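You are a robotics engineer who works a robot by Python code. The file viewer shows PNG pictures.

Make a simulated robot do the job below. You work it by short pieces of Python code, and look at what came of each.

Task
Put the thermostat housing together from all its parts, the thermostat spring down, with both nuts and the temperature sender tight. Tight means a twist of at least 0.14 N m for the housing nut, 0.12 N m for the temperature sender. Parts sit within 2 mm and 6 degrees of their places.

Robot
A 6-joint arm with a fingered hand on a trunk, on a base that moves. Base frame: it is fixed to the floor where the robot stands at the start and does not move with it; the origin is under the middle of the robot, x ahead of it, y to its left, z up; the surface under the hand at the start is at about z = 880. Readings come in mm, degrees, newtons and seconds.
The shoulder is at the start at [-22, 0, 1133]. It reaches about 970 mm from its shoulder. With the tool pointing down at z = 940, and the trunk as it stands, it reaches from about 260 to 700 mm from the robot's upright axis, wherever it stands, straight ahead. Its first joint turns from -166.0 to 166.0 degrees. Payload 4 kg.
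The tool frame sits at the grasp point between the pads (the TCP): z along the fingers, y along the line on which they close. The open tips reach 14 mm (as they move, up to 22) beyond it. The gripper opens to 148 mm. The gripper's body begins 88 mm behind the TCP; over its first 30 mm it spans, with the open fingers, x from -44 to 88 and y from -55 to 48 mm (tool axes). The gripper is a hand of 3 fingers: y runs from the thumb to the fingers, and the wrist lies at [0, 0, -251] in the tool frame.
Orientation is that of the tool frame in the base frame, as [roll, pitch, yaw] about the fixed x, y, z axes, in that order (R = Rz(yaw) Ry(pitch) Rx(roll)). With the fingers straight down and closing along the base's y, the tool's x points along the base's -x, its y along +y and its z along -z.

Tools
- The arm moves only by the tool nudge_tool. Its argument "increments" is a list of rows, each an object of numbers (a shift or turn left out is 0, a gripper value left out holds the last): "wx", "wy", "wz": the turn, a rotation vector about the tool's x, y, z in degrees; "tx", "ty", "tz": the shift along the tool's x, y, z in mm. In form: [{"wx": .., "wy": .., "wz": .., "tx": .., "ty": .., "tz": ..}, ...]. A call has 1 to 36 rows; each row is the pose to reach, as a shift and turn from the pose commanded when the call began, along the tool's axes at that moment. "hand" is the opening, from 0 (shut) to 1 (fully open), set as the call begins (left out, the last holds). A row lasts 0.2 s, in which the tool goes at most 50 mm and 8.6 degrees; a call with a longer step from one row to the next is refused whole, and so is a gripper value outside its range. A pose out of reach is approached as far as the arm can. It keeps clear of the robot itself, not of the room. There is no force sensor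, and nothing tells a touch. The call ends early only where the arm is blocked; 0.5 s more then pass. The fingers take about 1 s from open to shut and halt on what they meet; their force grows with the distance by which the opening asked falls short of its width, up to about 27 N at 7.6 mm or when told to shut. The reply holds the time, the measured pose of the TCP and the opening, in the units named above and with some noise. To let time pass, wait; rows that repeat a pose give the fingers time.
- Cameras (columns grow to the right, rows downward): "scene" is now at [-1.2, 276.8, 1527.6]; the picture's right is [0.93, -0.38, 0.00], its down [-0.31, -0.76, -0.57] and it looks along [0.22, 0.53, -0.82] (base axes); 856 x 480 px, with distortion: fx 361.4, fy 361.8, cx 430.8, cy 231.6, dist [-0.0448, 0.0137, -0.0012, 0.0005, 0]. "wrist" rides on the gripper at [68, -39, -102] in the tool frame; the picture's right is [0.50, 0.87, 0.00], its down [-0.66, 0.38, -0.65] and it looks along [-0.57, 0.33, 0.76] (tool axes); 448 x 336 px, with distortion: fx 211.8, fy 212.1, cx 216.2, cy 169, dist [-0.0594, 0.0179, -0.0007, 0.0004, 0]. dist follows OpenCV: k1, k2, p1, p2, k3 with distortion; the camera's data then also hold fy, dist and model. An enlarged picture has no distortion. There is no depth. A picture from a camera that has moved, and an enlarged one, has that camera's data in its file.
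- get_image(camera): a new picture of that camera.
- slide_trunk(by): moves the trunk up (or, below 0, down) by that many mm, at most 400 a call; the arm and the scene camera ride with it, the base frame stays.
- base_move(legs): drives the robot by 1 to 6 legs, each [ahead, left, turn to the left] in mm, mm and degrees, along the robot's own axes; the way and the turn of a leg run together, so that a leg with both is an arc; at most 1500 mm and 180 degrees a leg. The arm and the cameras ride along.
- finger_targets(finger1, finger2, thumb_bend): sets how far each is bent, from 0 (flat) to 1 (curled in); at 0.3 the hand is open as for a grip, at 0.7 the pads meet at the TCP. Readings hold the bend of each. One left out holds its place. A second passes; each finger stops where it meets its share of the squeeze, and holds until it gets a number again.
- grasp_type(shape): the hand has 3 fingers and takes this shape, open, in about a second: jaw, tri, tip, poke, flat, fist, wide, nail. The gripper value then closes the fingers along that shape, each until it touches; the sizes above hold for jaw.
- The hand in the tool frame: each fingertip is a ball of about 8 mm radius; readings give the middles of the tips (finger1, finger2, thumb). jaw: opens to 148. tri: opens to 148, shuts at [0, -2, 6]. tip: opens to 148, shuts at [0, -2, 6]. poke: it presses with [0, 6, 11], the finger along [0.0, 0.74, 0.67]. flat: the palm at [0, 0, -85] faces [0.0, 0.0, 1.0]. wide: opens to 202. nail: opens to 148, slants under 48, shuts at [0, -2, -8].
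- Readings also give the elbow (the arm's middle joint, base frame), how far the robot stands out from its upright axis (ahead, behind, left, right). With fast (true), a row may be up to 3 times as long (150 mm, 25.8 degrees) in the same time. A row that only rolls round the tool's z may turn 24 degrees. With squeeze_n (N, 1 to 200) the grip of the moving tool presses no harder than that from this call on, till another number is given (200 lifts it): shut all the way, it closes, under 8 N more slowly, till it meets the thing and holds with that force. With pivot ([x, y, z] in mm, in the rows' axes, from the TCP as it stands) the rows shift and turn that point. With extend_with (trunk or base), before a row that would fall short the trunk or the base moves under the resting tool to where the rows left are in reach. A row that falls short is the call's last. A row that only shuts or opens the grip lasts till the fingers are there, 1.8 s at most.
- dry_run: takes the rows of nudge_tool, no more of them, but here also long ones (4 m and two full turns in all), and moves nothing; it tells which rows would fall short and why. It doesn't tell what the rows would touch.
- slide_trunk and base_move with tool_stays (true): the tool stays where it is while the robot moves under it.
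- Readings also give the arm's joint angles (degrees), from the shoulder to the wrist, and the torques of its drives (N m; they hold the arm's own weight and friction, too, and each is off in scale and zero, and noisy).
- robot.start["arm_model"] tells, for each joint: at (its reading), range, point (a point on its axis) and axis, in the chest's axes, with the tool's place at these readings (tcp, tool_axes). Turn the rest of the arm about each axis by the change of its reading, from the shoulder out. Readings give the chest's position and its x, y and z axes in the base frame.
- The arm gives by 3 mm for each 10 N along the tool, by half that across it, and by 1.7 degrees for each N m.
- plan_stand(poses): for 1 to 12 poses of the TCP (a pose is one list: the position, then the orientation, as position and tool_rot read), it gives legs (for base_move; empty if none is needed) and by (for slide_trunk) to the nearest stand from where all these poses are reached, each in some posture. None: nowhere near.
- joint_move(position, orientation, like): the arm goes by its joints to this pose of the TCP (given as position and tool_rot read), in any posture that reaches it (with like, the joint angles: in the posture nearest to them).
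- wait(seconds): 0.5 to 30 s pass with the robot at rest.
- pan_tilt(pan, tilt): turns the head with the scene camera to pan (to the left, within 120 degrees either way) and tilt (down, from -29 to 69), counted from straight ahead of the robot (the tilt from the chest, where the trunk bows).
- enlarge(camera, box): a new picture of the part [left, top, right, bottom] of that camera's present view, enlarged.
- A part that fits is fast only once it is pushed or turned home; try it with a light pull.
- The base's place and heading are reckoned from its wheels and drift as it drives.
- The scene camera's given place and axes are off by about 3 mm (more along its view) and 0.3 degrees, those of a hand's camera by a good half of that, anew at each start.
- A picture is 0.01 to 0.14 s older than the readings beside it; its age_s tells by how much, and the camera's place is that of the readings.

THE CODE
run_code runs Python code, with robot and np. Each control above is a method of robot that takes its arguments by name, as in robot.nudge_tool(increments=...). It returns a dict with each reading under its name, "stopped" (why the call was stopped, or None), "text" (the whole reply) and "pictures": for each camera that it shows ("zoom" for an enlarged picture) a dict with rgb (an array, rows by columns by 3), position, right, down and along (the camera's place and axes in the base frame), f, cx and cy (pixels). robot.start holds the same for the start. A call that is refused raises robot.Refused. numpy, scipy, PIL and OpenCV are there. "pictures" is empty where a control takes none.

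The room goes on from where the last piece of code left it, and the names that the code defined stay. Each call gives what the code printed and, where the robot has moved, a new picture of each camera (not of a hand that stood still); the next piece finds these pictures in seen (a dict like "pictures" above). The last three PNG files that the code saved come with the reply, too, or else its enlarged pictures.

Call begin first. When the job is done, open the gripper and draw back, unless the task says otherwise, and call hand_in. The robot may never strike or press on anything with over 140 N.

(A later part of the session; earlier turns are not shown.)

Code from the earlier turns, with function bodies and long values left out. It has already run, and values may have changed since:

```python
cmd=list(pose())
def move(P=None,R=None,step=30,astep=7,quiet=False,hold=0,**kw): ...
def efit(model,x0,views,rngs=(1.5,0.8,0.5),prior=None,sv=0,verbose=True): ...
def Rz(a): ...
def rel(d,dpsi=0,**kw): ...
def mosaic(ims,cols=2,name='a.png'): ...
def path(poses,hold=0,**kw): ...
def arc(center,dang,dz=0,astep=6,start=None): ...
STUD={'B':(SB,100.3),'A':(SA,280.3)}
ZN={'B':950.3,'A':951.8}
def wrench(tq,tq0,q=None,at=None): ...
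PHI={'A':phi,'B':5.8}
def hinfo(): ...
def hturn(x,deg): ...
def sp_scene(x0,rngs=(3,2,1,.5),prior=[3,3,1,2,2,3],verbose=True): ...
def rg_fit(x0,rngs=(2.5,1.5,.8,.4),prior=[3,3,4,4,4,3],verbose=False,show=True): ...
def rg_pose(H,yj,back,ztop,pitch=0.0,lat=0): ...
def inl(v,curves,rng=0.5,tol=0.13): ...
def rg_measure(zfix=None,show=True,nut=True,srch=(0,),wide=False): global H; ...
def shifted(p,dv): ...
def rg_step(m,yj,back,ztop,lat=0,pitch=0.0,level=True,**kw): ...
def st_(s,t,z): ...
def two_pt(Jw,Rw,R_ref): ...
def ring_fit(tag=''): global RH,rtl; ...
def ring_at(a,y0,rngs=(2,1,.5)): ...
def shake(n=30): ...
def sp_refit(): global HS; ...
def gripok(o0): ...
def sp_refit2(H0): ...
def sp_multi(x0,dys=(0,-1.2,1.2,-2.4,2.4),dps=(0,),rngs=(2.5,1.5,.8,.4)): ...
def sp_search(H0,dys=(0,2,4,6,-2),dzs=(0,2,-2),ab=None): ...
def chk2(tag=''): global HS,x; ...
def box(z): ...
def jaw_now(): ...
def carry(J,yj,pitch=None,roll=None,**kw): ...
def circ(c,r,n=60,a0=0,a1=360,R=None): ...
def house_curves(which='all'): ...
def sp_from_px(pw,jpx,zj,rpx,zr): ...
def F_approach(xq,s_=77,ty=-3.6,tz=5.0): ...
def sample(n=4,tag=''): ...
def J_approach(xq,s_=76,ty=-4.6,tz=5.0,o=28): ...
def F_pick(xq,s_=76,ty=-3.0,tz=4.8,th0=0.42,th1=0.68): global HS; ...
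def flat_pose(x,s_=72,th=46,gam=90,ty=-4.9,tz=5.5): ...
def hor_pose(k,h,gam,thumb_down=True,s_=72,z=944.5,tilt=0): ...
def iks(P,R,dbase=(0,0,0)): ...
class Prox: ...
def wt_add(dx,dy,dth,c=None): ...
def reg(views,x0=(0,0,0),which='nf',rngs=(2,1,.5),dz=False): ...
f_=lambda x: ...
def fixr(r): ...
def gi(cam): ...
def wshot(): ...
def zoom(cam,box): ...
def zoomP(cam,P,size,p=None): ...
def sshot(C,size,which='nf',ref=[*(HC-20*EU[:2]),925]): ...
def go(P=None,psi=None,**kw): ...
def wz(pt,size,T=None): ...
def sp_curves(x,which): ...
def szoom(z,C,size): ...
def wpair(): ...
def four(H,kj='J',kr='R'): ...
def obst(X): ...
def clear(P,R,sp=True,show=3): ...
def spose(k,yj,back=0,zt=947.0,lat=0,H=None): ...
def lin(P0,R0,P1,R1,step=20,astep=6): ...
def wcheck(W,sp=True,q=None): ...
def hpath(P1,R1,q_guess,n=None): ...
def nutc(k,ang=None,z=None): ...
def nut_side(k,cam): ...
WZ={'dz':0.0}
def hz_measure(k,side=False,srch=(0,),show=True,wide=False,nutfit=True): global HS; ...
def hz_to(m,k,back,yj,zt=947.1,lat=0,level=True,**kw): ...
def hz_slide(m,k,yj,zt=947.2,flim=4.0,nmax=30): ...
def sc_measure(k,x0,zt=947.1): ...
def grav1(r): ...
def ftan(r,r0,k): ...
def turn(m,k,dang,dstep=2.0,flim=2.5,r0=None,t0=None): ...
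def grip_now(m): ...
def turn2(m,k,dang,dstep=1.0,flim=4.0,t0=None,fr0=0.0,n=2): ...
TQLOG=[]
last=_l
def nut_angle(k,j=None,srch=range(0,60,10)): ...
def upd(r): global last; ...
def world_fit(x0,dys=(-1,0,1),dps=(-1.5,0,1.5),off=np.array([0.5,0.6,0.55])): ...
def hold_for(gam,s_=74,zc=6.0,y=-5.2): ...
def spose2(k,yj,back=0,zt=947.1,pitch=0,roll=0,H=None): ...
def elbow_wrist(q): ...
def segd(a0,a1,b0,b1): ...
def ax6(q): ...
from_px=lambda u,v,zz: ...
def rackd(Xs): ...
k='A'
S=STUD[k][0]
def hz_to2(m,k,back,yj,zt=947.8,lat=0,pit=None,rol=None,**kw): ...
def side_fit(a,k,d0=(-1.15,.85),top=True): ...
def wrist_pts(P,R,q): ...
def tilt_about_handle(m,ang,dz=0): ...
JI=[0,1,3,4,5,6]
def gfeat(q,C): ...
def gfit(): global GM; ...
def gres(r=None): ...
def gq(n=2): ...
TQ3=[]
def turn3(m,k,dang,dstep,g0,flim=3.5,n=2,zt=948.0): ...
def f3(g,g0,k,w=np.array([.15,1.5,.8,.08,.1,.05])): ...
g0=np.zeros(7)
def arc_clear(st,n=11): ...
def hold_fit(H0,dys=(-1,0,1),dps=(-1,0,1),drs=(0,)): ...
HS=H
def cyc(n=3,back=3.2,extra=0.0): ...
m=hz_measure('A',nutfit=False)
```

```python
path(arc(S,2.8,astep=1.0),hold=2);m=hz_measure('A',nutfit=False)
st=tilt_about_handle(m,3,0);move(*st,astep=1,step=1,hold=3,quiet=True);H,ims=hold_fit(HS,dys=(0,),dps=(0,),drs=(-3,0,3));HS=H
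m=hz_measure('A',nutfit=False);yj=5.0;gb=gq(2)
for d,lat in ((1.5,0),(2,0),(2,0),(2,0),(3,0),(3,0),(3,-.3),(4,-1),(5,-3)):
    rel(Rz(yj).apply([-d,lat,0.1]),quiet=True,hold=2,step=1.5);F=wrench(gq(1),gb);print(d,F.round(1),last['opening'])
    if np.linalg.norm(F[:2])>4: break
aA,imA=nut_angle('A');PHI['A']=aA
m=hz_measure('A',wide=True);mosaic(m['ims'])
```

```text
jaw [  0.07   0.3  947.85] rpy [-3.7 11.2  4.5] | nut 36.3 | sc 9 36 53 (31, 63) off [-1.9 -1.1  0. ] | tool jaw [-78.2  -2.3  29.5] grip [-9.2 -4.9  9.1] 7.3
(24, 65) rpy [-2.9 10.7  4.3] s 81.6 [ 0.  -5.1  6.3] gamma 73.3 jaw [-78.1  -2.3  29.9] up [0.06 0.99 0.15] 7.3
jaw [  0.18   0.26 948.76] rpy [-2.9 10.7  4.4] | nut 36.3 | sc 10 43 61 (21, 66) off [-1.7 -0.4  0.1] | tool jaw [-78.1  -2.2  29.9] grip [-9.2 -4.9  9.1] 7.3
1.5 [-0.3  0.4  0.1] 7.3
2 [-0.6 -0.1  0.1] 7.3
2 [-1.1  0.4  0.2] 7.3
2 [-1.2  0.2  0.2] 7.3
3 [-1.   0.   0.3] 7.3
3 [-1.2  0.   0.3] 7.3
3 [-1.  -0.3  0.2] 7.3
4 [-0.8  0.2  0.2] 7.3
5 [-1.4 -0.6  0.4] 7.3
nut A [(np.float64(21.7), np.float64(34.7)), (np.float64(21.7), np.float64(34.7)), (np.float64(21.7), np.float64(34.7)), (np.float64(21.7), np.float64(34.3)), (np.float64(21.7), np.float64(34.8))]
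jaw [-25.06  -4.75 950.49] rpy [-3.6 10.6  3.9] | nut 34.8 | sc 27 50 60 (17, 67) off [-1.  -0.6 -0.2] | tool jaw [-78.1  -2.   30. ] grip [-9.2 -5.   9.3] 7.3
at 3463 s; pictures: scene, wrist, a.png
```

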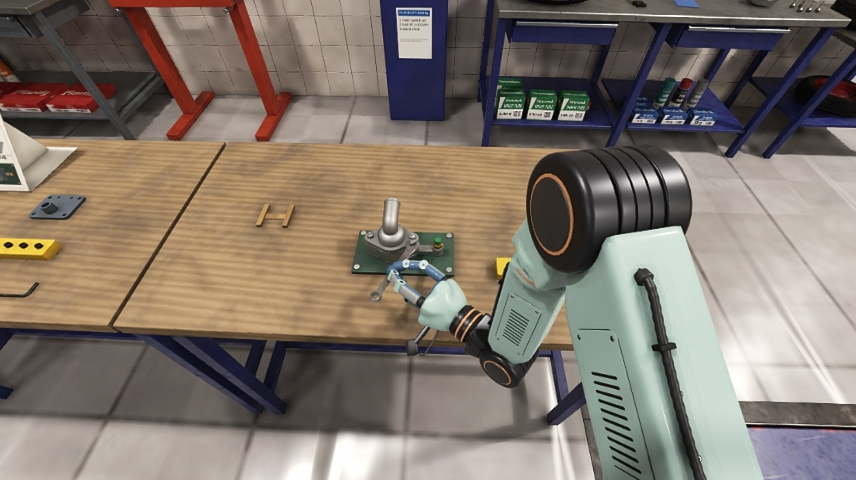

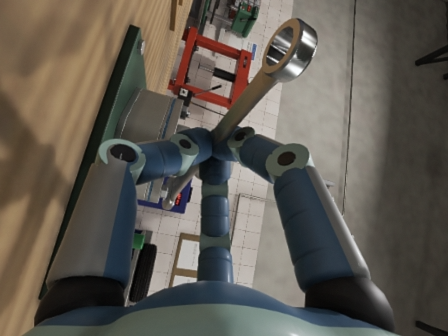

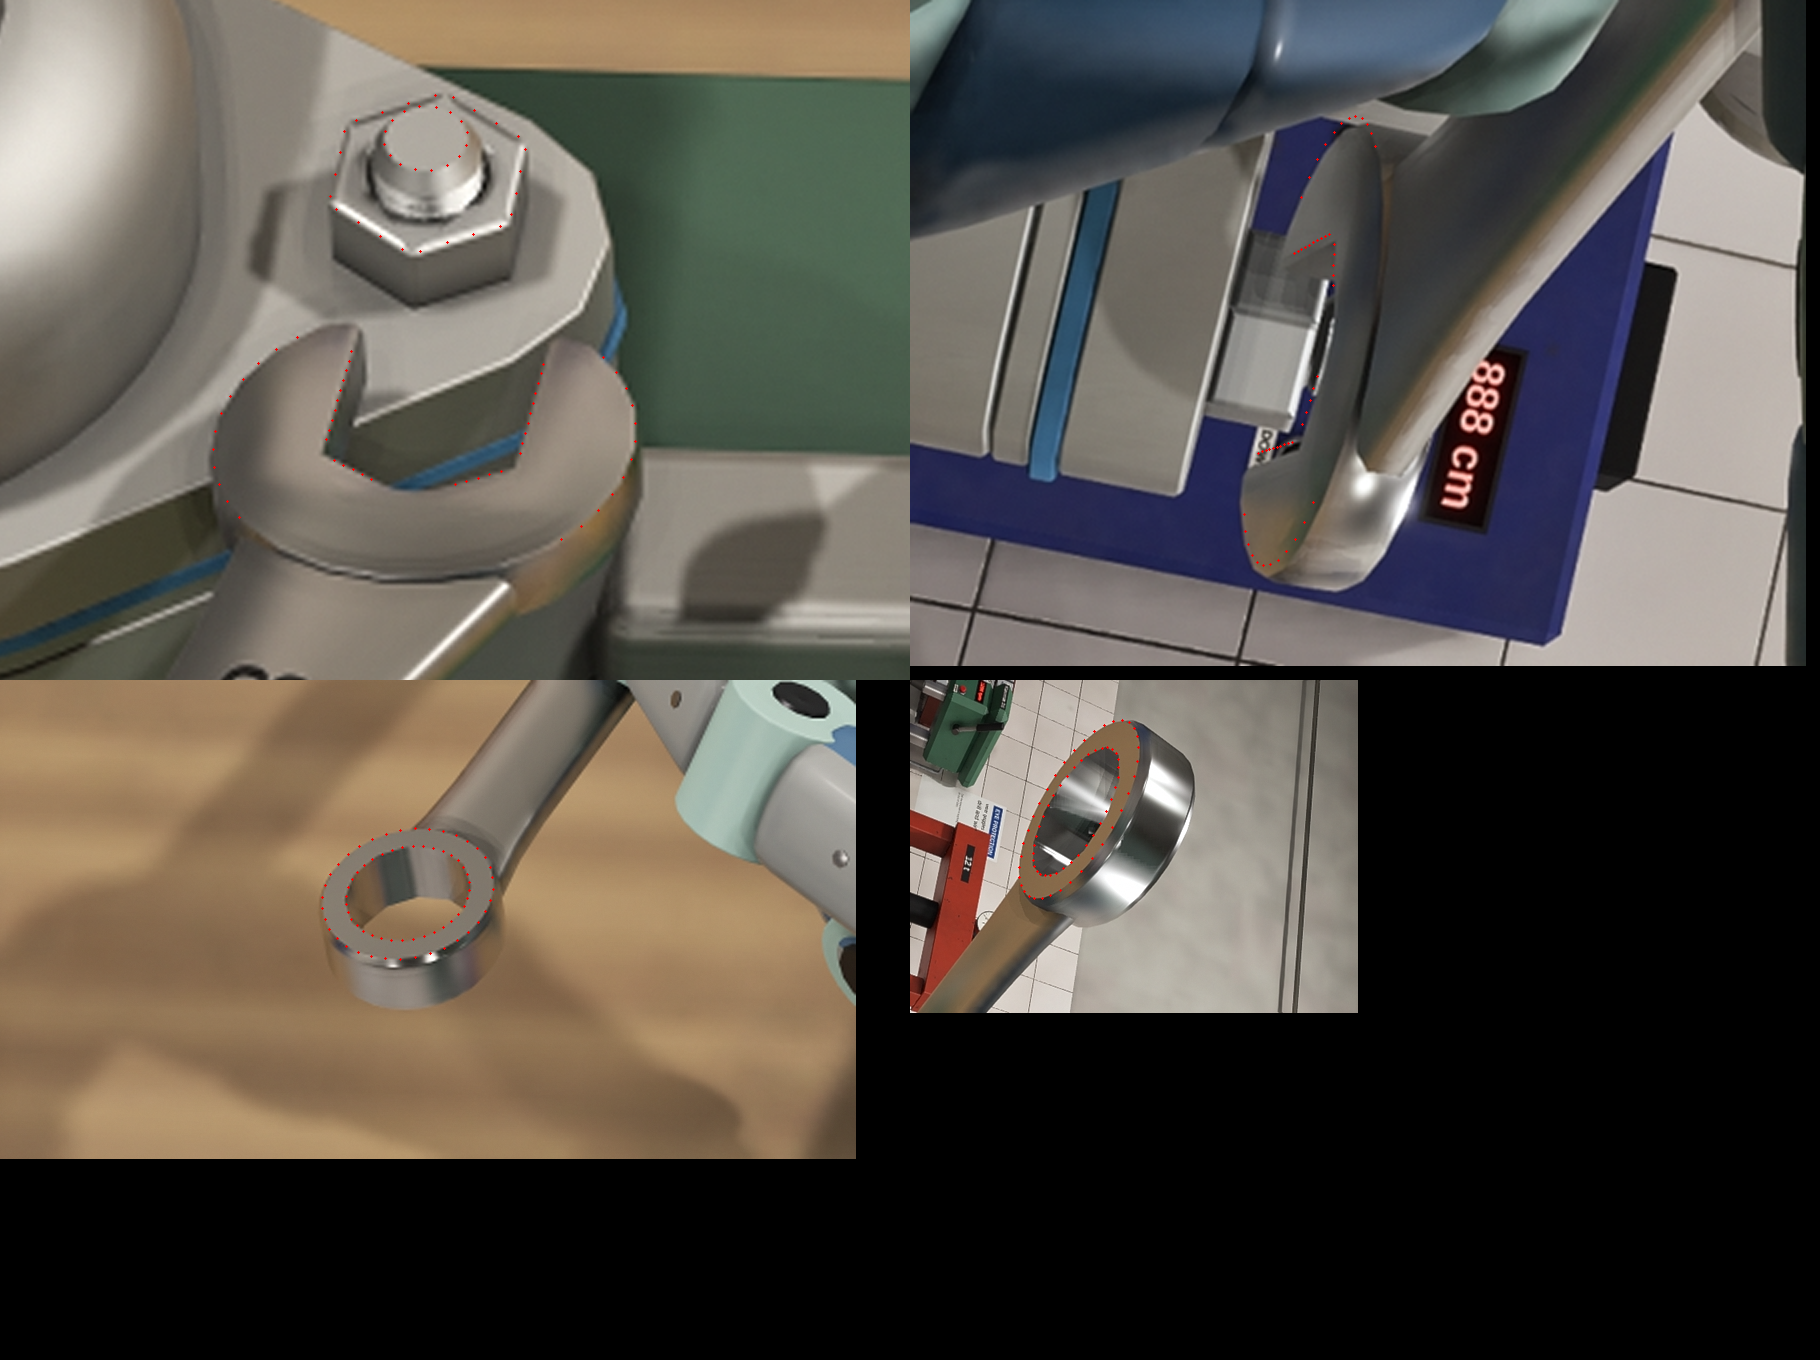

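```python
def nut_z(k,n=4):
    S=STUD[k][0];out=[]
    for i in range(n):
        j=sshot([S[0],S[1],946],44);U,V=np.array(j['right']),np.array(j['down'])
        mv=lambda y:[(P-y[0]*U-y[1]*V,T_,p_,m_) for P,T_,p_,m_ in nutc(k,y[2],y[3])]
        d,_=efit(lambda y,vi:mv(y),[0,0,PHI[k],ZN[k]],[j],rngs=(0.7,.4,.25),prior=[1,1,10,1],verbose=False);out.append(d[2:])
    print(k,np.round(out,2).tolist());return np.mean(out,0)
H,ims=hold_fit(HS,dys=(-1,0,1,2),drs=(-2,0,2));HS=H
P0,R0=cmd[0]+[0,0,24],cmd[1]
P1,R1=spose2('A',64.8,30,975,10,-1.5);P2,R2=spose2('A',64.8,24,951.5,10,-1.5)
Pm,Rm=spose2('A',35,30,975,10,-2.5)
W=lin(*cmd,P0,R0,step=8)+lin(P0,R0,Pm,Rm,step=10,astep=2.5)+lin(Pm,Rm,P1,R1,step=10,astep=2.5)+lin(P1,R1,P2,R2,step=5);c,q=wcheck(W,sp=2);assert c>8
for i in range(0,len(W),4): path(W[i:i+4],hold=2)
nut_z('A');nut_z('B')
m=hz_measure('A',wide=True);d,sc,n,cs=side_fit(m['a'],'A');print(d,sc,'scene lateral',-WZ['off'][:2]@n[:2]);mosaic(m['ims'])
```

```text
(34, 67) rpy [-4.  10.7  3.8] s 81.7 [ 0.  -5.1  6.4] gamma 73.8 jaw [-78.3  -1.8  29.4] up [0.07 0.98 0.17] 7.3
worst (9.9, 'body', 'rack', [320.0, 392.0, 968.0]) q min [ -24.   45.    0.   71. -111. -108.    6.] max [ -5.  65.   0. 131. -38. -88.  46.] min TCP x 273.0
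A [[34.55, 946.69], [34.6, 946.7], [34.39, 946.71], [34.35, 946.71]]
B [[48.64, 946.4], [48.85, 946.39], [48.77, 946.38], [48.84, 946.39]]
jaw [-24.39  -1.11 952.03] rpy [-1.8  9.7 64.3] | nut 34.3 | sc 29 52 60 (42, 64) off [-0.2  0.3 -0.1] | tool jaw [-78.4  -1.2  29.4] grip [-9.3 -4.7  9.2] 7.3
[-1.01  0.59] 11 scene lateral -0.2963776078408815
at 3474 s; pictures: scene, wrist, a.png
```

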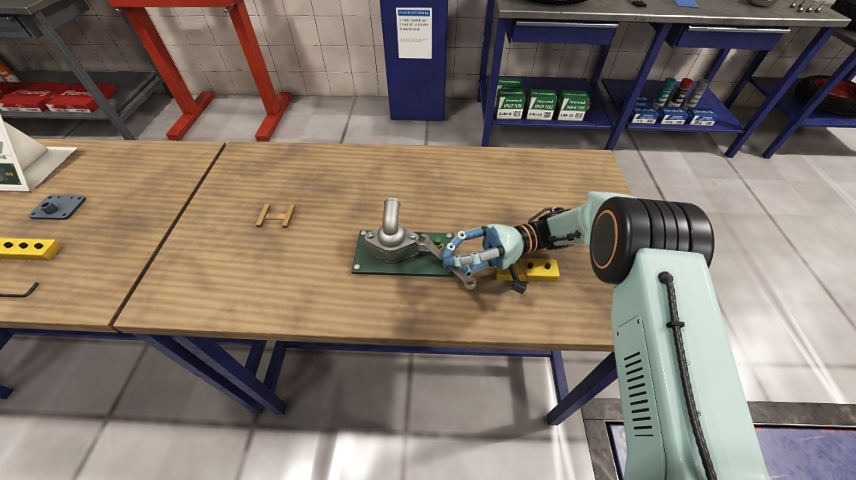

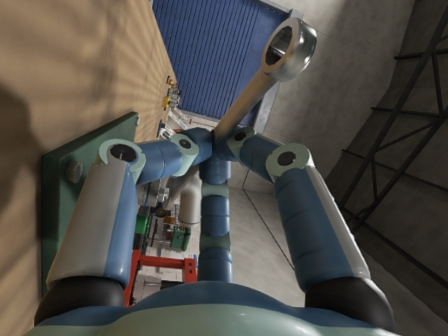

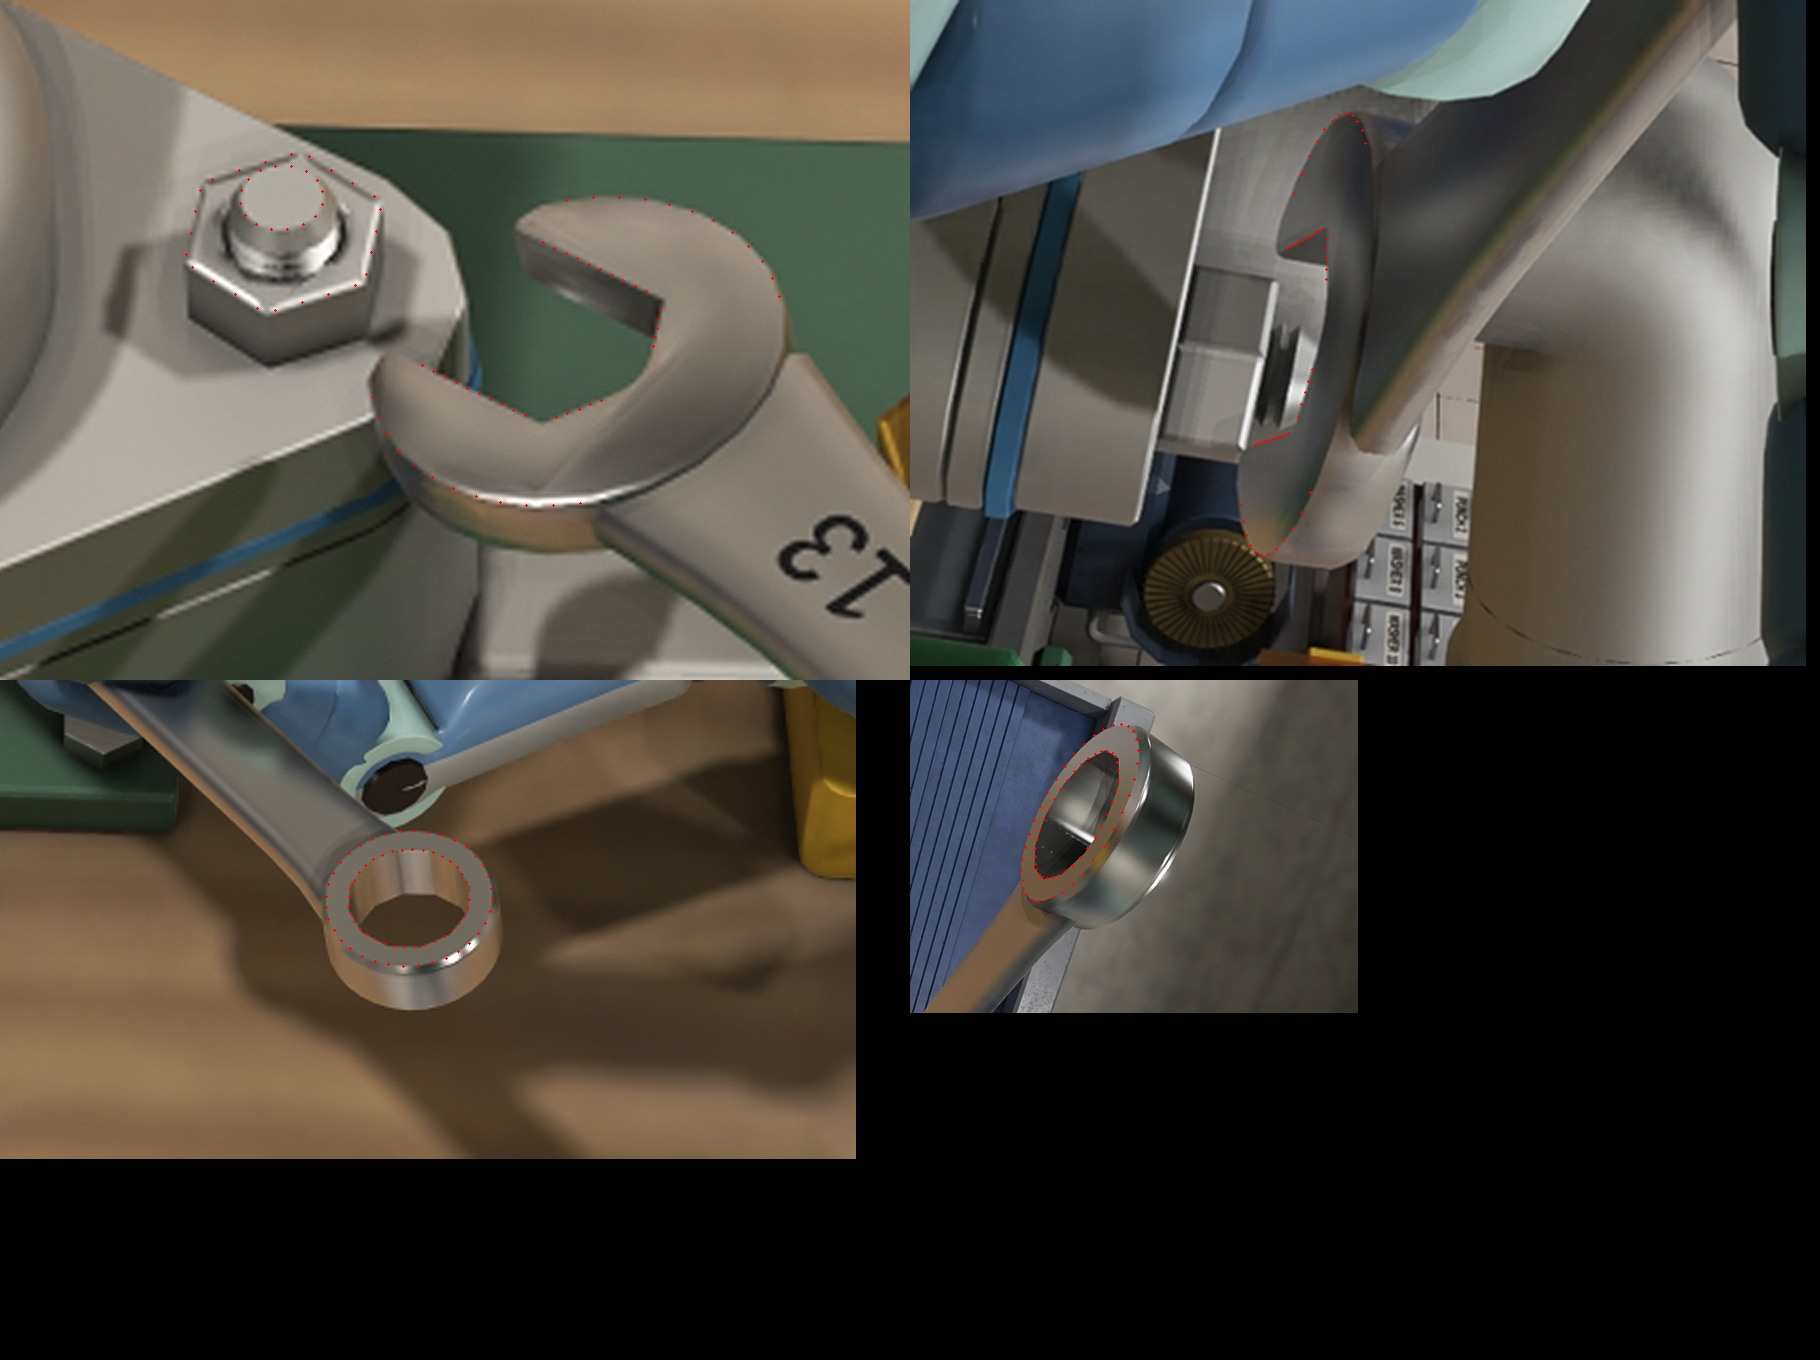

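```python
ZN['A']=946.65;PHI['A']=34.5
m=hz_measure('A');d,sc,n,cs=side_fit(m['a'],'A');print(d,sc,'scene lateral',-WZ['off'][:2]@n[:2])
hz_to2(m,'A',17.5,64.5,949.2,pit=10.5,rol=-1.0)
m=hz_measure('A')
m,ok=hz_slide(m,'A',64.5,zt=948.8,flim=3.5,nmax=18);print(ok);mosaic(m['ims'])
```

```text
jaw [-24.39  -1.08 952.03] rpy [-1.8  9.7 64.3] | nut 34.6 | sc 26 51 61 (37, 65) off [-0.2  0.3 -0.1] | tool jaw [-78.3  -1.2  29.4] grip [-9.3 -4.7  9.2] 7.3
[-0.98  0.67] 14 scene lateral -0.3223042369376174
jaw [-17.79   0.17 948.83] rpy [-1.  10.5 64.5] | nut 34.6 | sc 25 48 64 (45, 65) off [-0.6  0.1  0. ] | tool jaw [-78.4  -1.1  29.4] grip [-9.3 -4.7  9.2] 7.3
F [-0.5 -0.3  0.3] jaw [-16.03  -0.17 948.67] rpy [-1.1 10.5 64.5] | nut 34.2 | sc 28 48 64 (44, 65) off [ 0.1 -0.3 -0.1] | tool jaw [-78.4  -1.1  29.3] grip [-9.4 -4.7  9.3] 7.3
F [-0.3 -0.3  0.2] jaw [-14.27   0.21 948.77] rpy [-2.4 11.1 64.1] | nut 34.5 | sc 27 46 63 (35, 65) off [-0.9 -0.2 -0.1] | tool jaw [-78.5  -1.4  29. ] grip [-9.3 -4.8  9.3] 7.2
F [-0.4 -0.2  0.1] jaw [-13.28   0.2  948.29] rpy [-3.3 11.6 64.2] | nut 34.4 | sc 27 47 65 (40, 62) off [-0.3 -0.1 -0.1] | tool jaw [-78.4  -2.   29.8] grip [-9.3 -5.   9.9] 7.2
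F [ 0.6 -0.3 -0.1] jaw [-13.02   0.11 948.22] rpy [-3.  12.2 63.8] | nut 34.2 | sc 26 48 66 (43, 65) off [-1.2 -0.1 -0.2] | tool jaw [-78.6  -2.8  29.2] grip [-9.2 -5.1  9.9] 7.2
F [ 1.1 -0.5 -0.2] jaw [-11.88  -0.14 947.72] rpy [-2.9 12.  64.2] | nut 33.8 | sc 27 48 68 (38, 66) off [-0.8 -0.7 -0.1] | tool jaw [-78.4  -2.9  29.6] grip [-9.2 -5.1  9.9] 7.2
F [ 0.4 -0.5  0. ] jaw [-10.36  -0.3  947.58] rpy [-2.7 12.6 64.1] | nut 33.7 | sc 29 44 67 (41, 64) off [-0.5 -0.1 -0.1] | tool jaw [-78.6  -3.5  29.4] grip [-9.2 -5.2 10. ] 7.2
F [ 0.7 -0.6 -0. ] jaw [-10.38   0.21 948.35] rpy [-2.8 12.6 63.8] | nut 34.0 | sc 27 44 68 (40, 64) off [-1.2 -0.3 -0.1] | tool jaw [-78.7  -3.4  28.9] grip [-9.2 -5.2  9.9] 7.2
F [-0.3 -0.8 -0.1] jaw [ -8.85  -0.18 947.82] rpy [-2.4 13.  63.9] | nut 33.8 | sc 29 40 67 (41, 65) off [-0.9 -0.2  0. ] | tool jaw [-78.7  -4.2  28.8] grip [-9.2 -5.3  9.8] 7.2
F [ 0.7 -0.4  0.1] jaw [ -7.54  -0.33 947.62] rpy [-2.6 12.9 64.1] | nut 34.5 | sc 12 38 68 (40, 66) off [-0.4 -0.5 -0. ] | tool jaw [-78.6  -4.1  29.1] grip [-9.2 -5.3  9.9] 7.2
F [ 1.3 -0.5  0. ] jaw [ -5.55  -0.17 947.92] rpy [-2.  13.6 63.3] | nut 34.5 | sc 12 39 69 (41, 62) off [-1.1  0.1  0. ] | tool jaw [-79.   -4.9  27.9] grip [-9.3 -5.4  9.8] 7.2
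F [ 0.7 -0.7 -0.1] jaw [ -3.88   0.17 948.54] rpy [-2.3 13.5 63.7] | nut 34.5 | sc 13 39 69 (38, 65) off [-0.7 -1.  -0.1] | tool jaw [-78.8  -4.8  28.4] grip [-9.3 -5.4  9.7] 7.2
F [ 0.5 -0.4  0.2] jaw [ -1.64  -0.1  948.06] rpy [-2.4 13.5 63.3] | nut 34.5 | sc 13 40 68 (31, 62) off [-2.   0.1 -0. ] | tool jaw [-79.   -4.7  28. ] grip [-9.3 -5.4  9.7] 7.2
F [ 0.4 -0.4  0. ] jaw [ -0.25  -0.14 948.05] rpy [-2.5 14.  63.5] | nut 34.5 | sc 14 37 67 (27, 65) off [-0.7  0.2 -0.1] | tool jaw [-79.   -5.4  28.1] grip [-9.3 -5.4  9.7] 7.2
True
at 3485 s; pictures: scene, wrist, a.png
```

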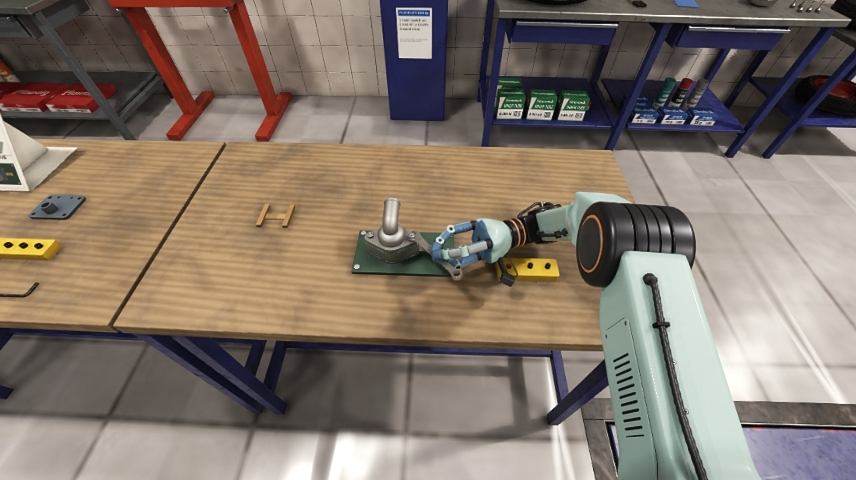

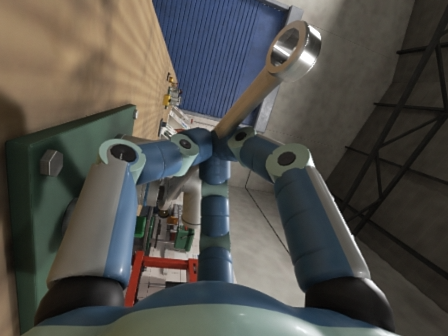

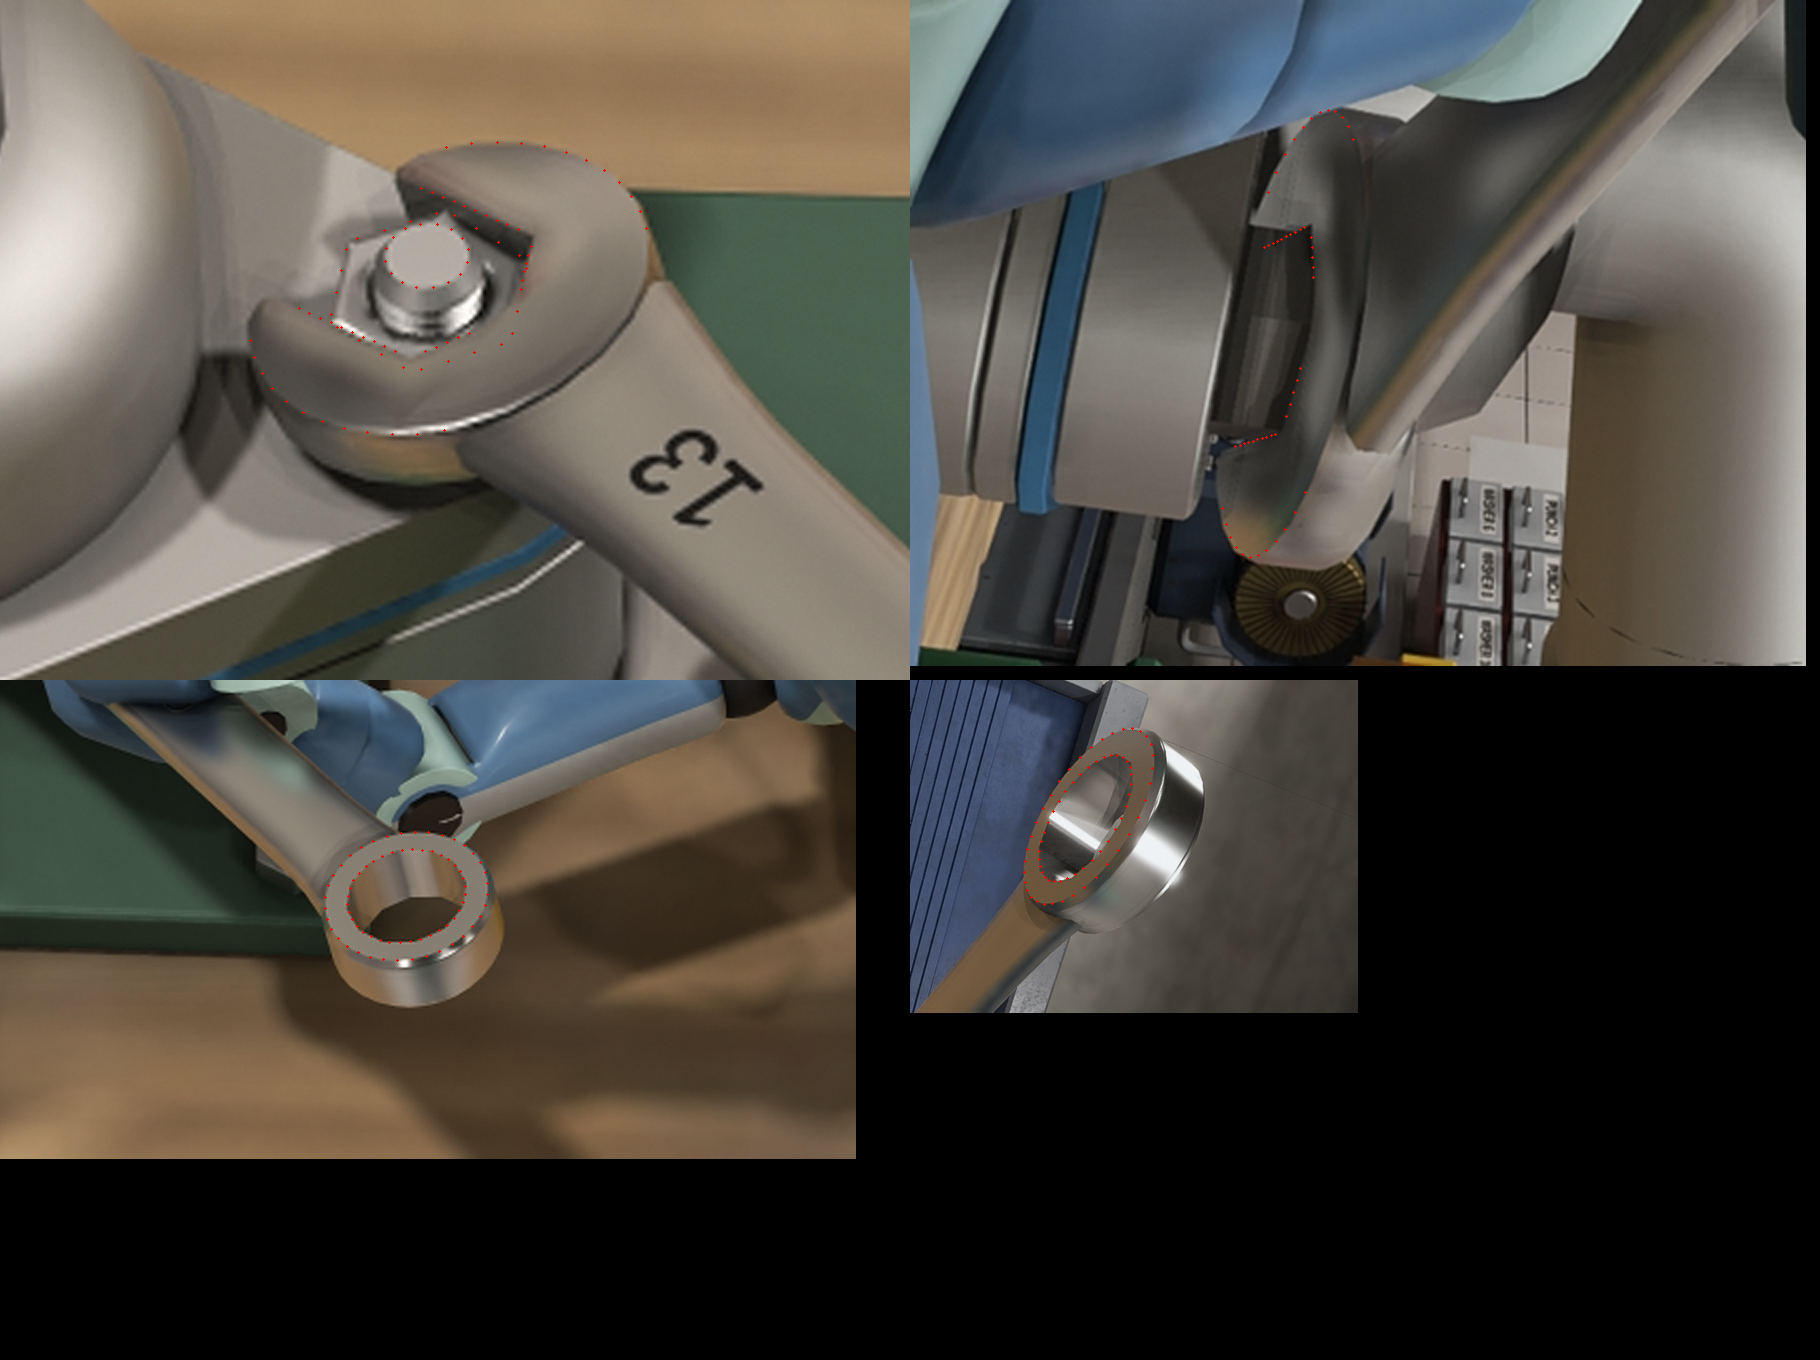

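```python
print(last['tool_rot'],last['position'])
rel([0,0,966.8-last['position'][2]],hold=2,quiet=True,step=1);H,ims=hold_fit(HS,dys=(0,),dps=(-2,0,2));HS=H;m=hz_measure('A',nutfit=False)
ang=last['tool_rot'][0]-92.3;st=tilt_about_handle(m,ang,0);print(ang,st[1].as_euler('xyz',degrees=True).round(1),st[0].round(1),arc_clear(st));assert min(arc_clear(st))>=8
move(*st,astep=1,step=1,hold=3,quiet=True);H,ims=hold_fit(HS,dys=(0,),drs=(-3,0,3,6));HS=H
m=hz_measure('A',nutfit=False)
gu=gq(5);print('unloaded',f3(gu,g0,k).round(2),gu[JI].round(2))
m=turn3(m,'A',10,3,g0,flim=3.3,n=3);mosaic(m['ims'])
```

```text
[86.7, -13.0, -147.2] [330.81, 415.72, 971.5]
(12, 21) rpy [-2.9 12.1 63.6] s 81.6 [ 0.  -5.2  6.4] gamma 75.1 jaw [-78.7  -2.7  27.6] up [0.07 0.97 0.21] 7.2
jaw [  0.54  -1.07 946.23] rpy [-3.1 12.3 63.3] | nut 34.5 | sc 14 31 19 (8, 22) off [-0.3  1.3  0. ] | tool jaw [-78.8  -2.6  27.7] grip [-9.3 -4.9  9.2] 7.2
-5.599999999999994 [  92.1  -11.5 -147.1] [329.7 416.  965. ] [33, 26, 18, 10, 8, 11, 17, 23, 28, 32, 35]
(26, 60) rpy [-4.5 10.8 63.4] s 81.4 [ 0.  -5.1  7.4] gamma 75.4 jaw [-78.6  -0.3  28.1] up [0.07 0.99 0.12] 7.2
jaw [ -0.18  -0.13 947.74] rpy [-4.4 10.7 63.5] | nut 34.5 | sc 14 41 64 (29, 60) off [-0.8 -0.2  0. ] | tool jaw [-78.5  -0.3  28.2] grip [-9.1 -4.7  9.9] 7.2
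unloaded [ 0.81 -1.42 -0.89] [-0.71  0.13  0.02  0.08  0.33  0.  ]
 3.0 F [ 2.1 -1.3 -1.2] [-1.37  0.33  0.17 -0.07  0.28 -0.  ] jaw [ -0.1  -0.1 947.8] [-3.8 10.8 61.7] 41 (30, 64) in hand [-78.2  -0.8  29.5] [-0.4 -5.1  7.3] 7.2
 5.0 F [ 2.3 -0.8 -0.9] [-1.36  0.62  0.16 -0.14  0.16  0.02] jaw [ -0.1  -0.  947.9] [-3.8 11.  59.4] 38 (30, 60) in hand [-78.3  -0.6  29.4] [-0.5 -5.1  7.3] 7.2
 7.0 F [ 2.3 -1.2 -1.1] [-1.43  0.33  0.47 -0.08  0.24  0.  ] jaw [  0.1  -0.2 947.5] [-3.9 10.9 57.4] 39 (28, 62) in hand [-78.3  -0.2  29.1] [-0.5 -5.   7.4] 7.2
 9.0 F [ 2.  -0.6 -0.7] [-1.19  0.4   0.21 -0.12  0.12  0.02] jaw [  0.2  -0.2 947.5] [-3.7 10.9 55.4] 40 (26, 62) in hand [-78.4  -0.3  29. ] [-0.5 -5.   7.2] 7.2
10.0 F [ 2.1 -0.8 -0.9] [-1.24  0.14  0.41 -0.11  0.18  0.02] jaw [ -0.   -0.1 947.8] [-3.7 10.9 54.5] 40 (25, 63) in hand [-78.4  -0.4  29.1] [-0.5 -5.   7.2] 7.2
at 3497 s; pictures: scene, wrist, a.png
```

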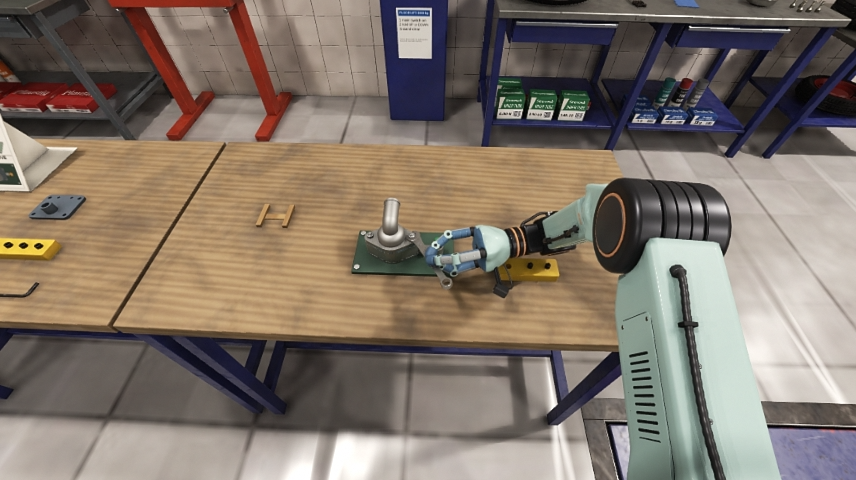

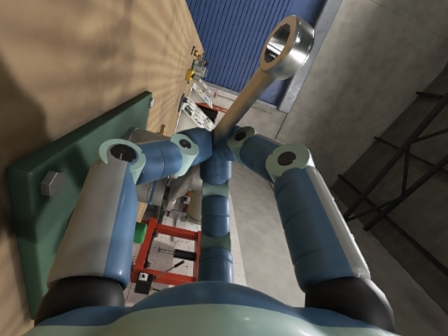

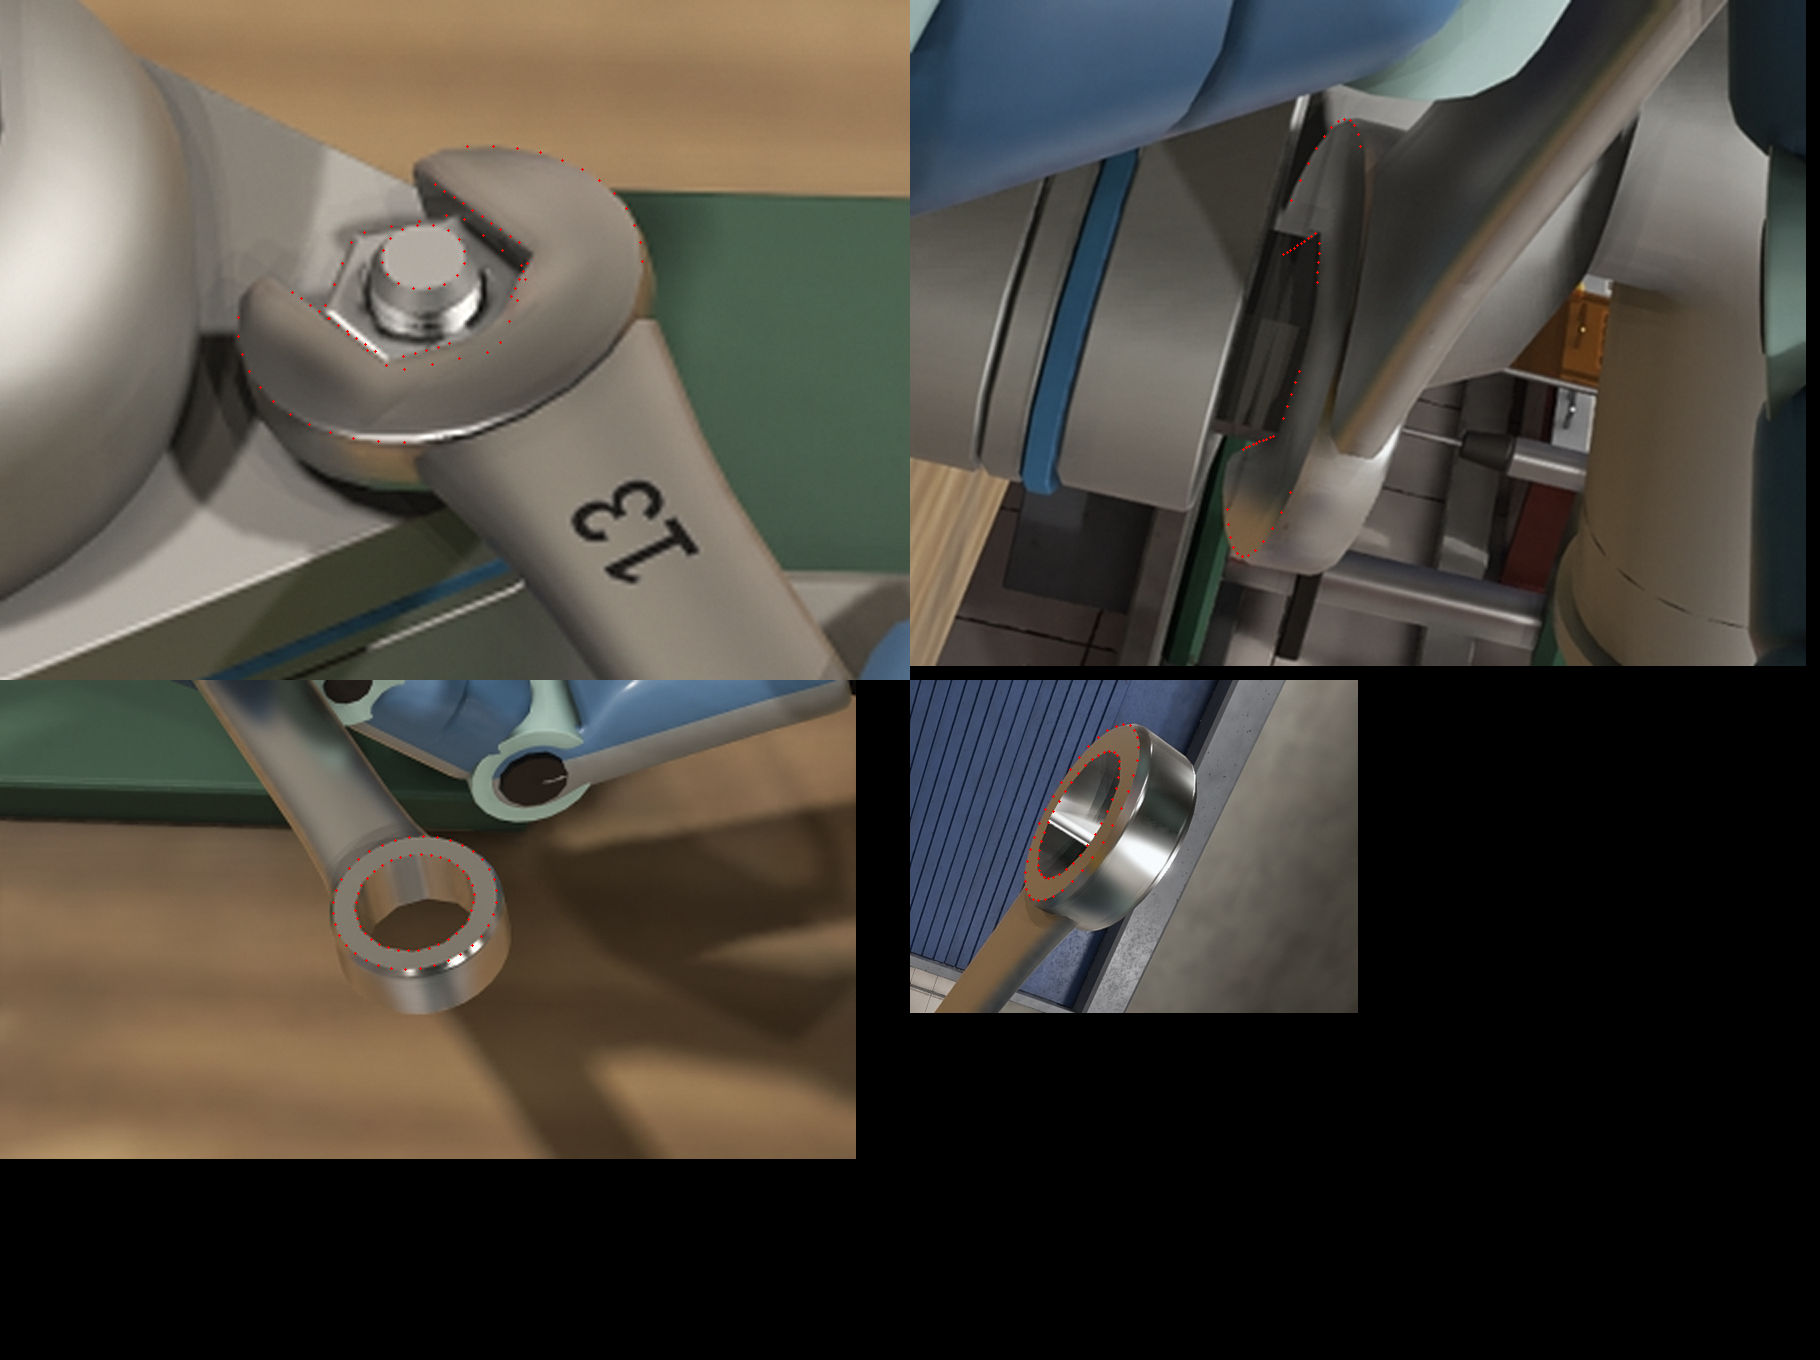

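```python
def turn4(m,k,dang,dstep,g0,flim=3.5,n=2,zt=947.8):
    S=STUD[k][0];o0=last['opening'];done=0;Fs=[]
    while done<dang-1e-6:
        d=min(dstep,dang-done);e_=cmd[0]-[S[0],S[1],cmd[0][2]];e_/=np.linalg.norm(e_)
        c=-e_*np.clip((0.4*(-0.9-m['rl'][0]) if m['rl'][0]<-0.9 and m['nj']>=20 else 0),-.4,.4)
        W_=arc(S,-d,astep=1.5,start=(cmd[0]+c,cmd[1]));cl=clear(*W_[-1],2,1)[0];assert cl[0]>2,cl
        path(W_,hold=1);done+=d;g=gq(n);F=f3(g,g0,k);Fs.append(F[0]);PHI[k]=(m['e'][2]-d-30+2.5)%60
        print('%4.1f F'%done,F.round(1),(g-g0)[JI].round(2),end=' ');m=hz_measure(k,nutfit=False,show=False);TQ3.append((k,m['e'][2],F,dict(last),g))
        G=HS[0]+HS[1].apply(Rz(-15.4).apply([-81,0,-1.5]));print('jaw',m['rl'].round(1),m['e'].round(1),m['nj'],m['nw'],'in hand',HS[0].round(1),G.round(1),last['opening'])
        if abs(last['opening']-o0)>1.5 or G[2]<3.5: print('grip changed',G);break
        if np.mean(Fs[-2:])>flim: print('load');break
        if m['nj']<15 or abs(m['rl'][1])>1.2 or m['rl'][0]<-3 or abs(m['rl'][2]-zt)>1.6: print('look');break
    return m
m=turn4(m,'A',30,3,g0,flim=3.4);mosaic(m['ims'])
```

```text
3.0 F [ 1.9 -0.4 -0.8] [-1.09 -0.02  0.41 -0.14  0.12  0.01] jaw [ -0.2   0.1 948. ] [-3.5 10.7 51.3] 40 (31, 62) in hand [-78.4  -0.4  29.2] [-0.6 -5.   7.1] 7.2
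 6.0 F [ 2.3 -1.5 -1. ] [-1.33  0.51  0.26  0.02  0.27  0.  ] jaw [ -0.1   0.  948. ] [-3.4 10.9 48.8] 38 (37, 62) in hand [-78.3  -0.6  29.3] [-0.6 -4.9  7.1] 7.2
 9.0 F [ 2.8 -1.1 -1.2] [-1.54  0.37  0.44 -0.1   0.24  0.  ] jaw [  0.   -0.1 947.8] [-3.5 10.8 46. ] 38 (38, 68) in hand [-78.2  -0.3  29.8] [-0.6 -4.9  7.1] 7.2
12.0 F [ 3.  -1.1 -1.1] [-1.64  0.05  0.52 -0.09  0.22  0.  ] jaw [  0.4  -0.2 947.3] [-3.4 10.9 43. ] 37 (29, 63) in hand [-78.2  -0.4  29.8] [-0.6 -4.9  7.1] 7.2
15.0 F [ 2.7 -0.8 -1. ] [-1.45  0.15  0.45 -0.14  0.2   0.02] jaw [  0.    0.  947.8] [-3.2 10.9 40.1] 36 (30, 62) in hand [-78.2  -0.5  30. ] [-0.6 -4.9  7. ] 7.2
18.0 F [ 3.5 -1.3 -1.2] [-1.78  0.51  0.09 -0.07  0.26 -0.01] jaw [  0.3  -0.1 947.5] [-3.2 10.5 37.3] 35 (32, 64) in hand [-78.1  -0.1  29.9] [-0.6 -4.9  7. ] 7.2
21.0 F [ 4.  -0.5 -0.9] [-2.13  0.53  0.62 -0.28  0.13 -0.  ] jaw [  0.2   0.  947.7] [-2.8 10.9 34.5] 35 (31, 64) in hand [-78.   -0.9  30.4] [-0.6 -4.9  6.9] 7.2
load
at 3505 s; pictures: scene, wrist, a.png
```

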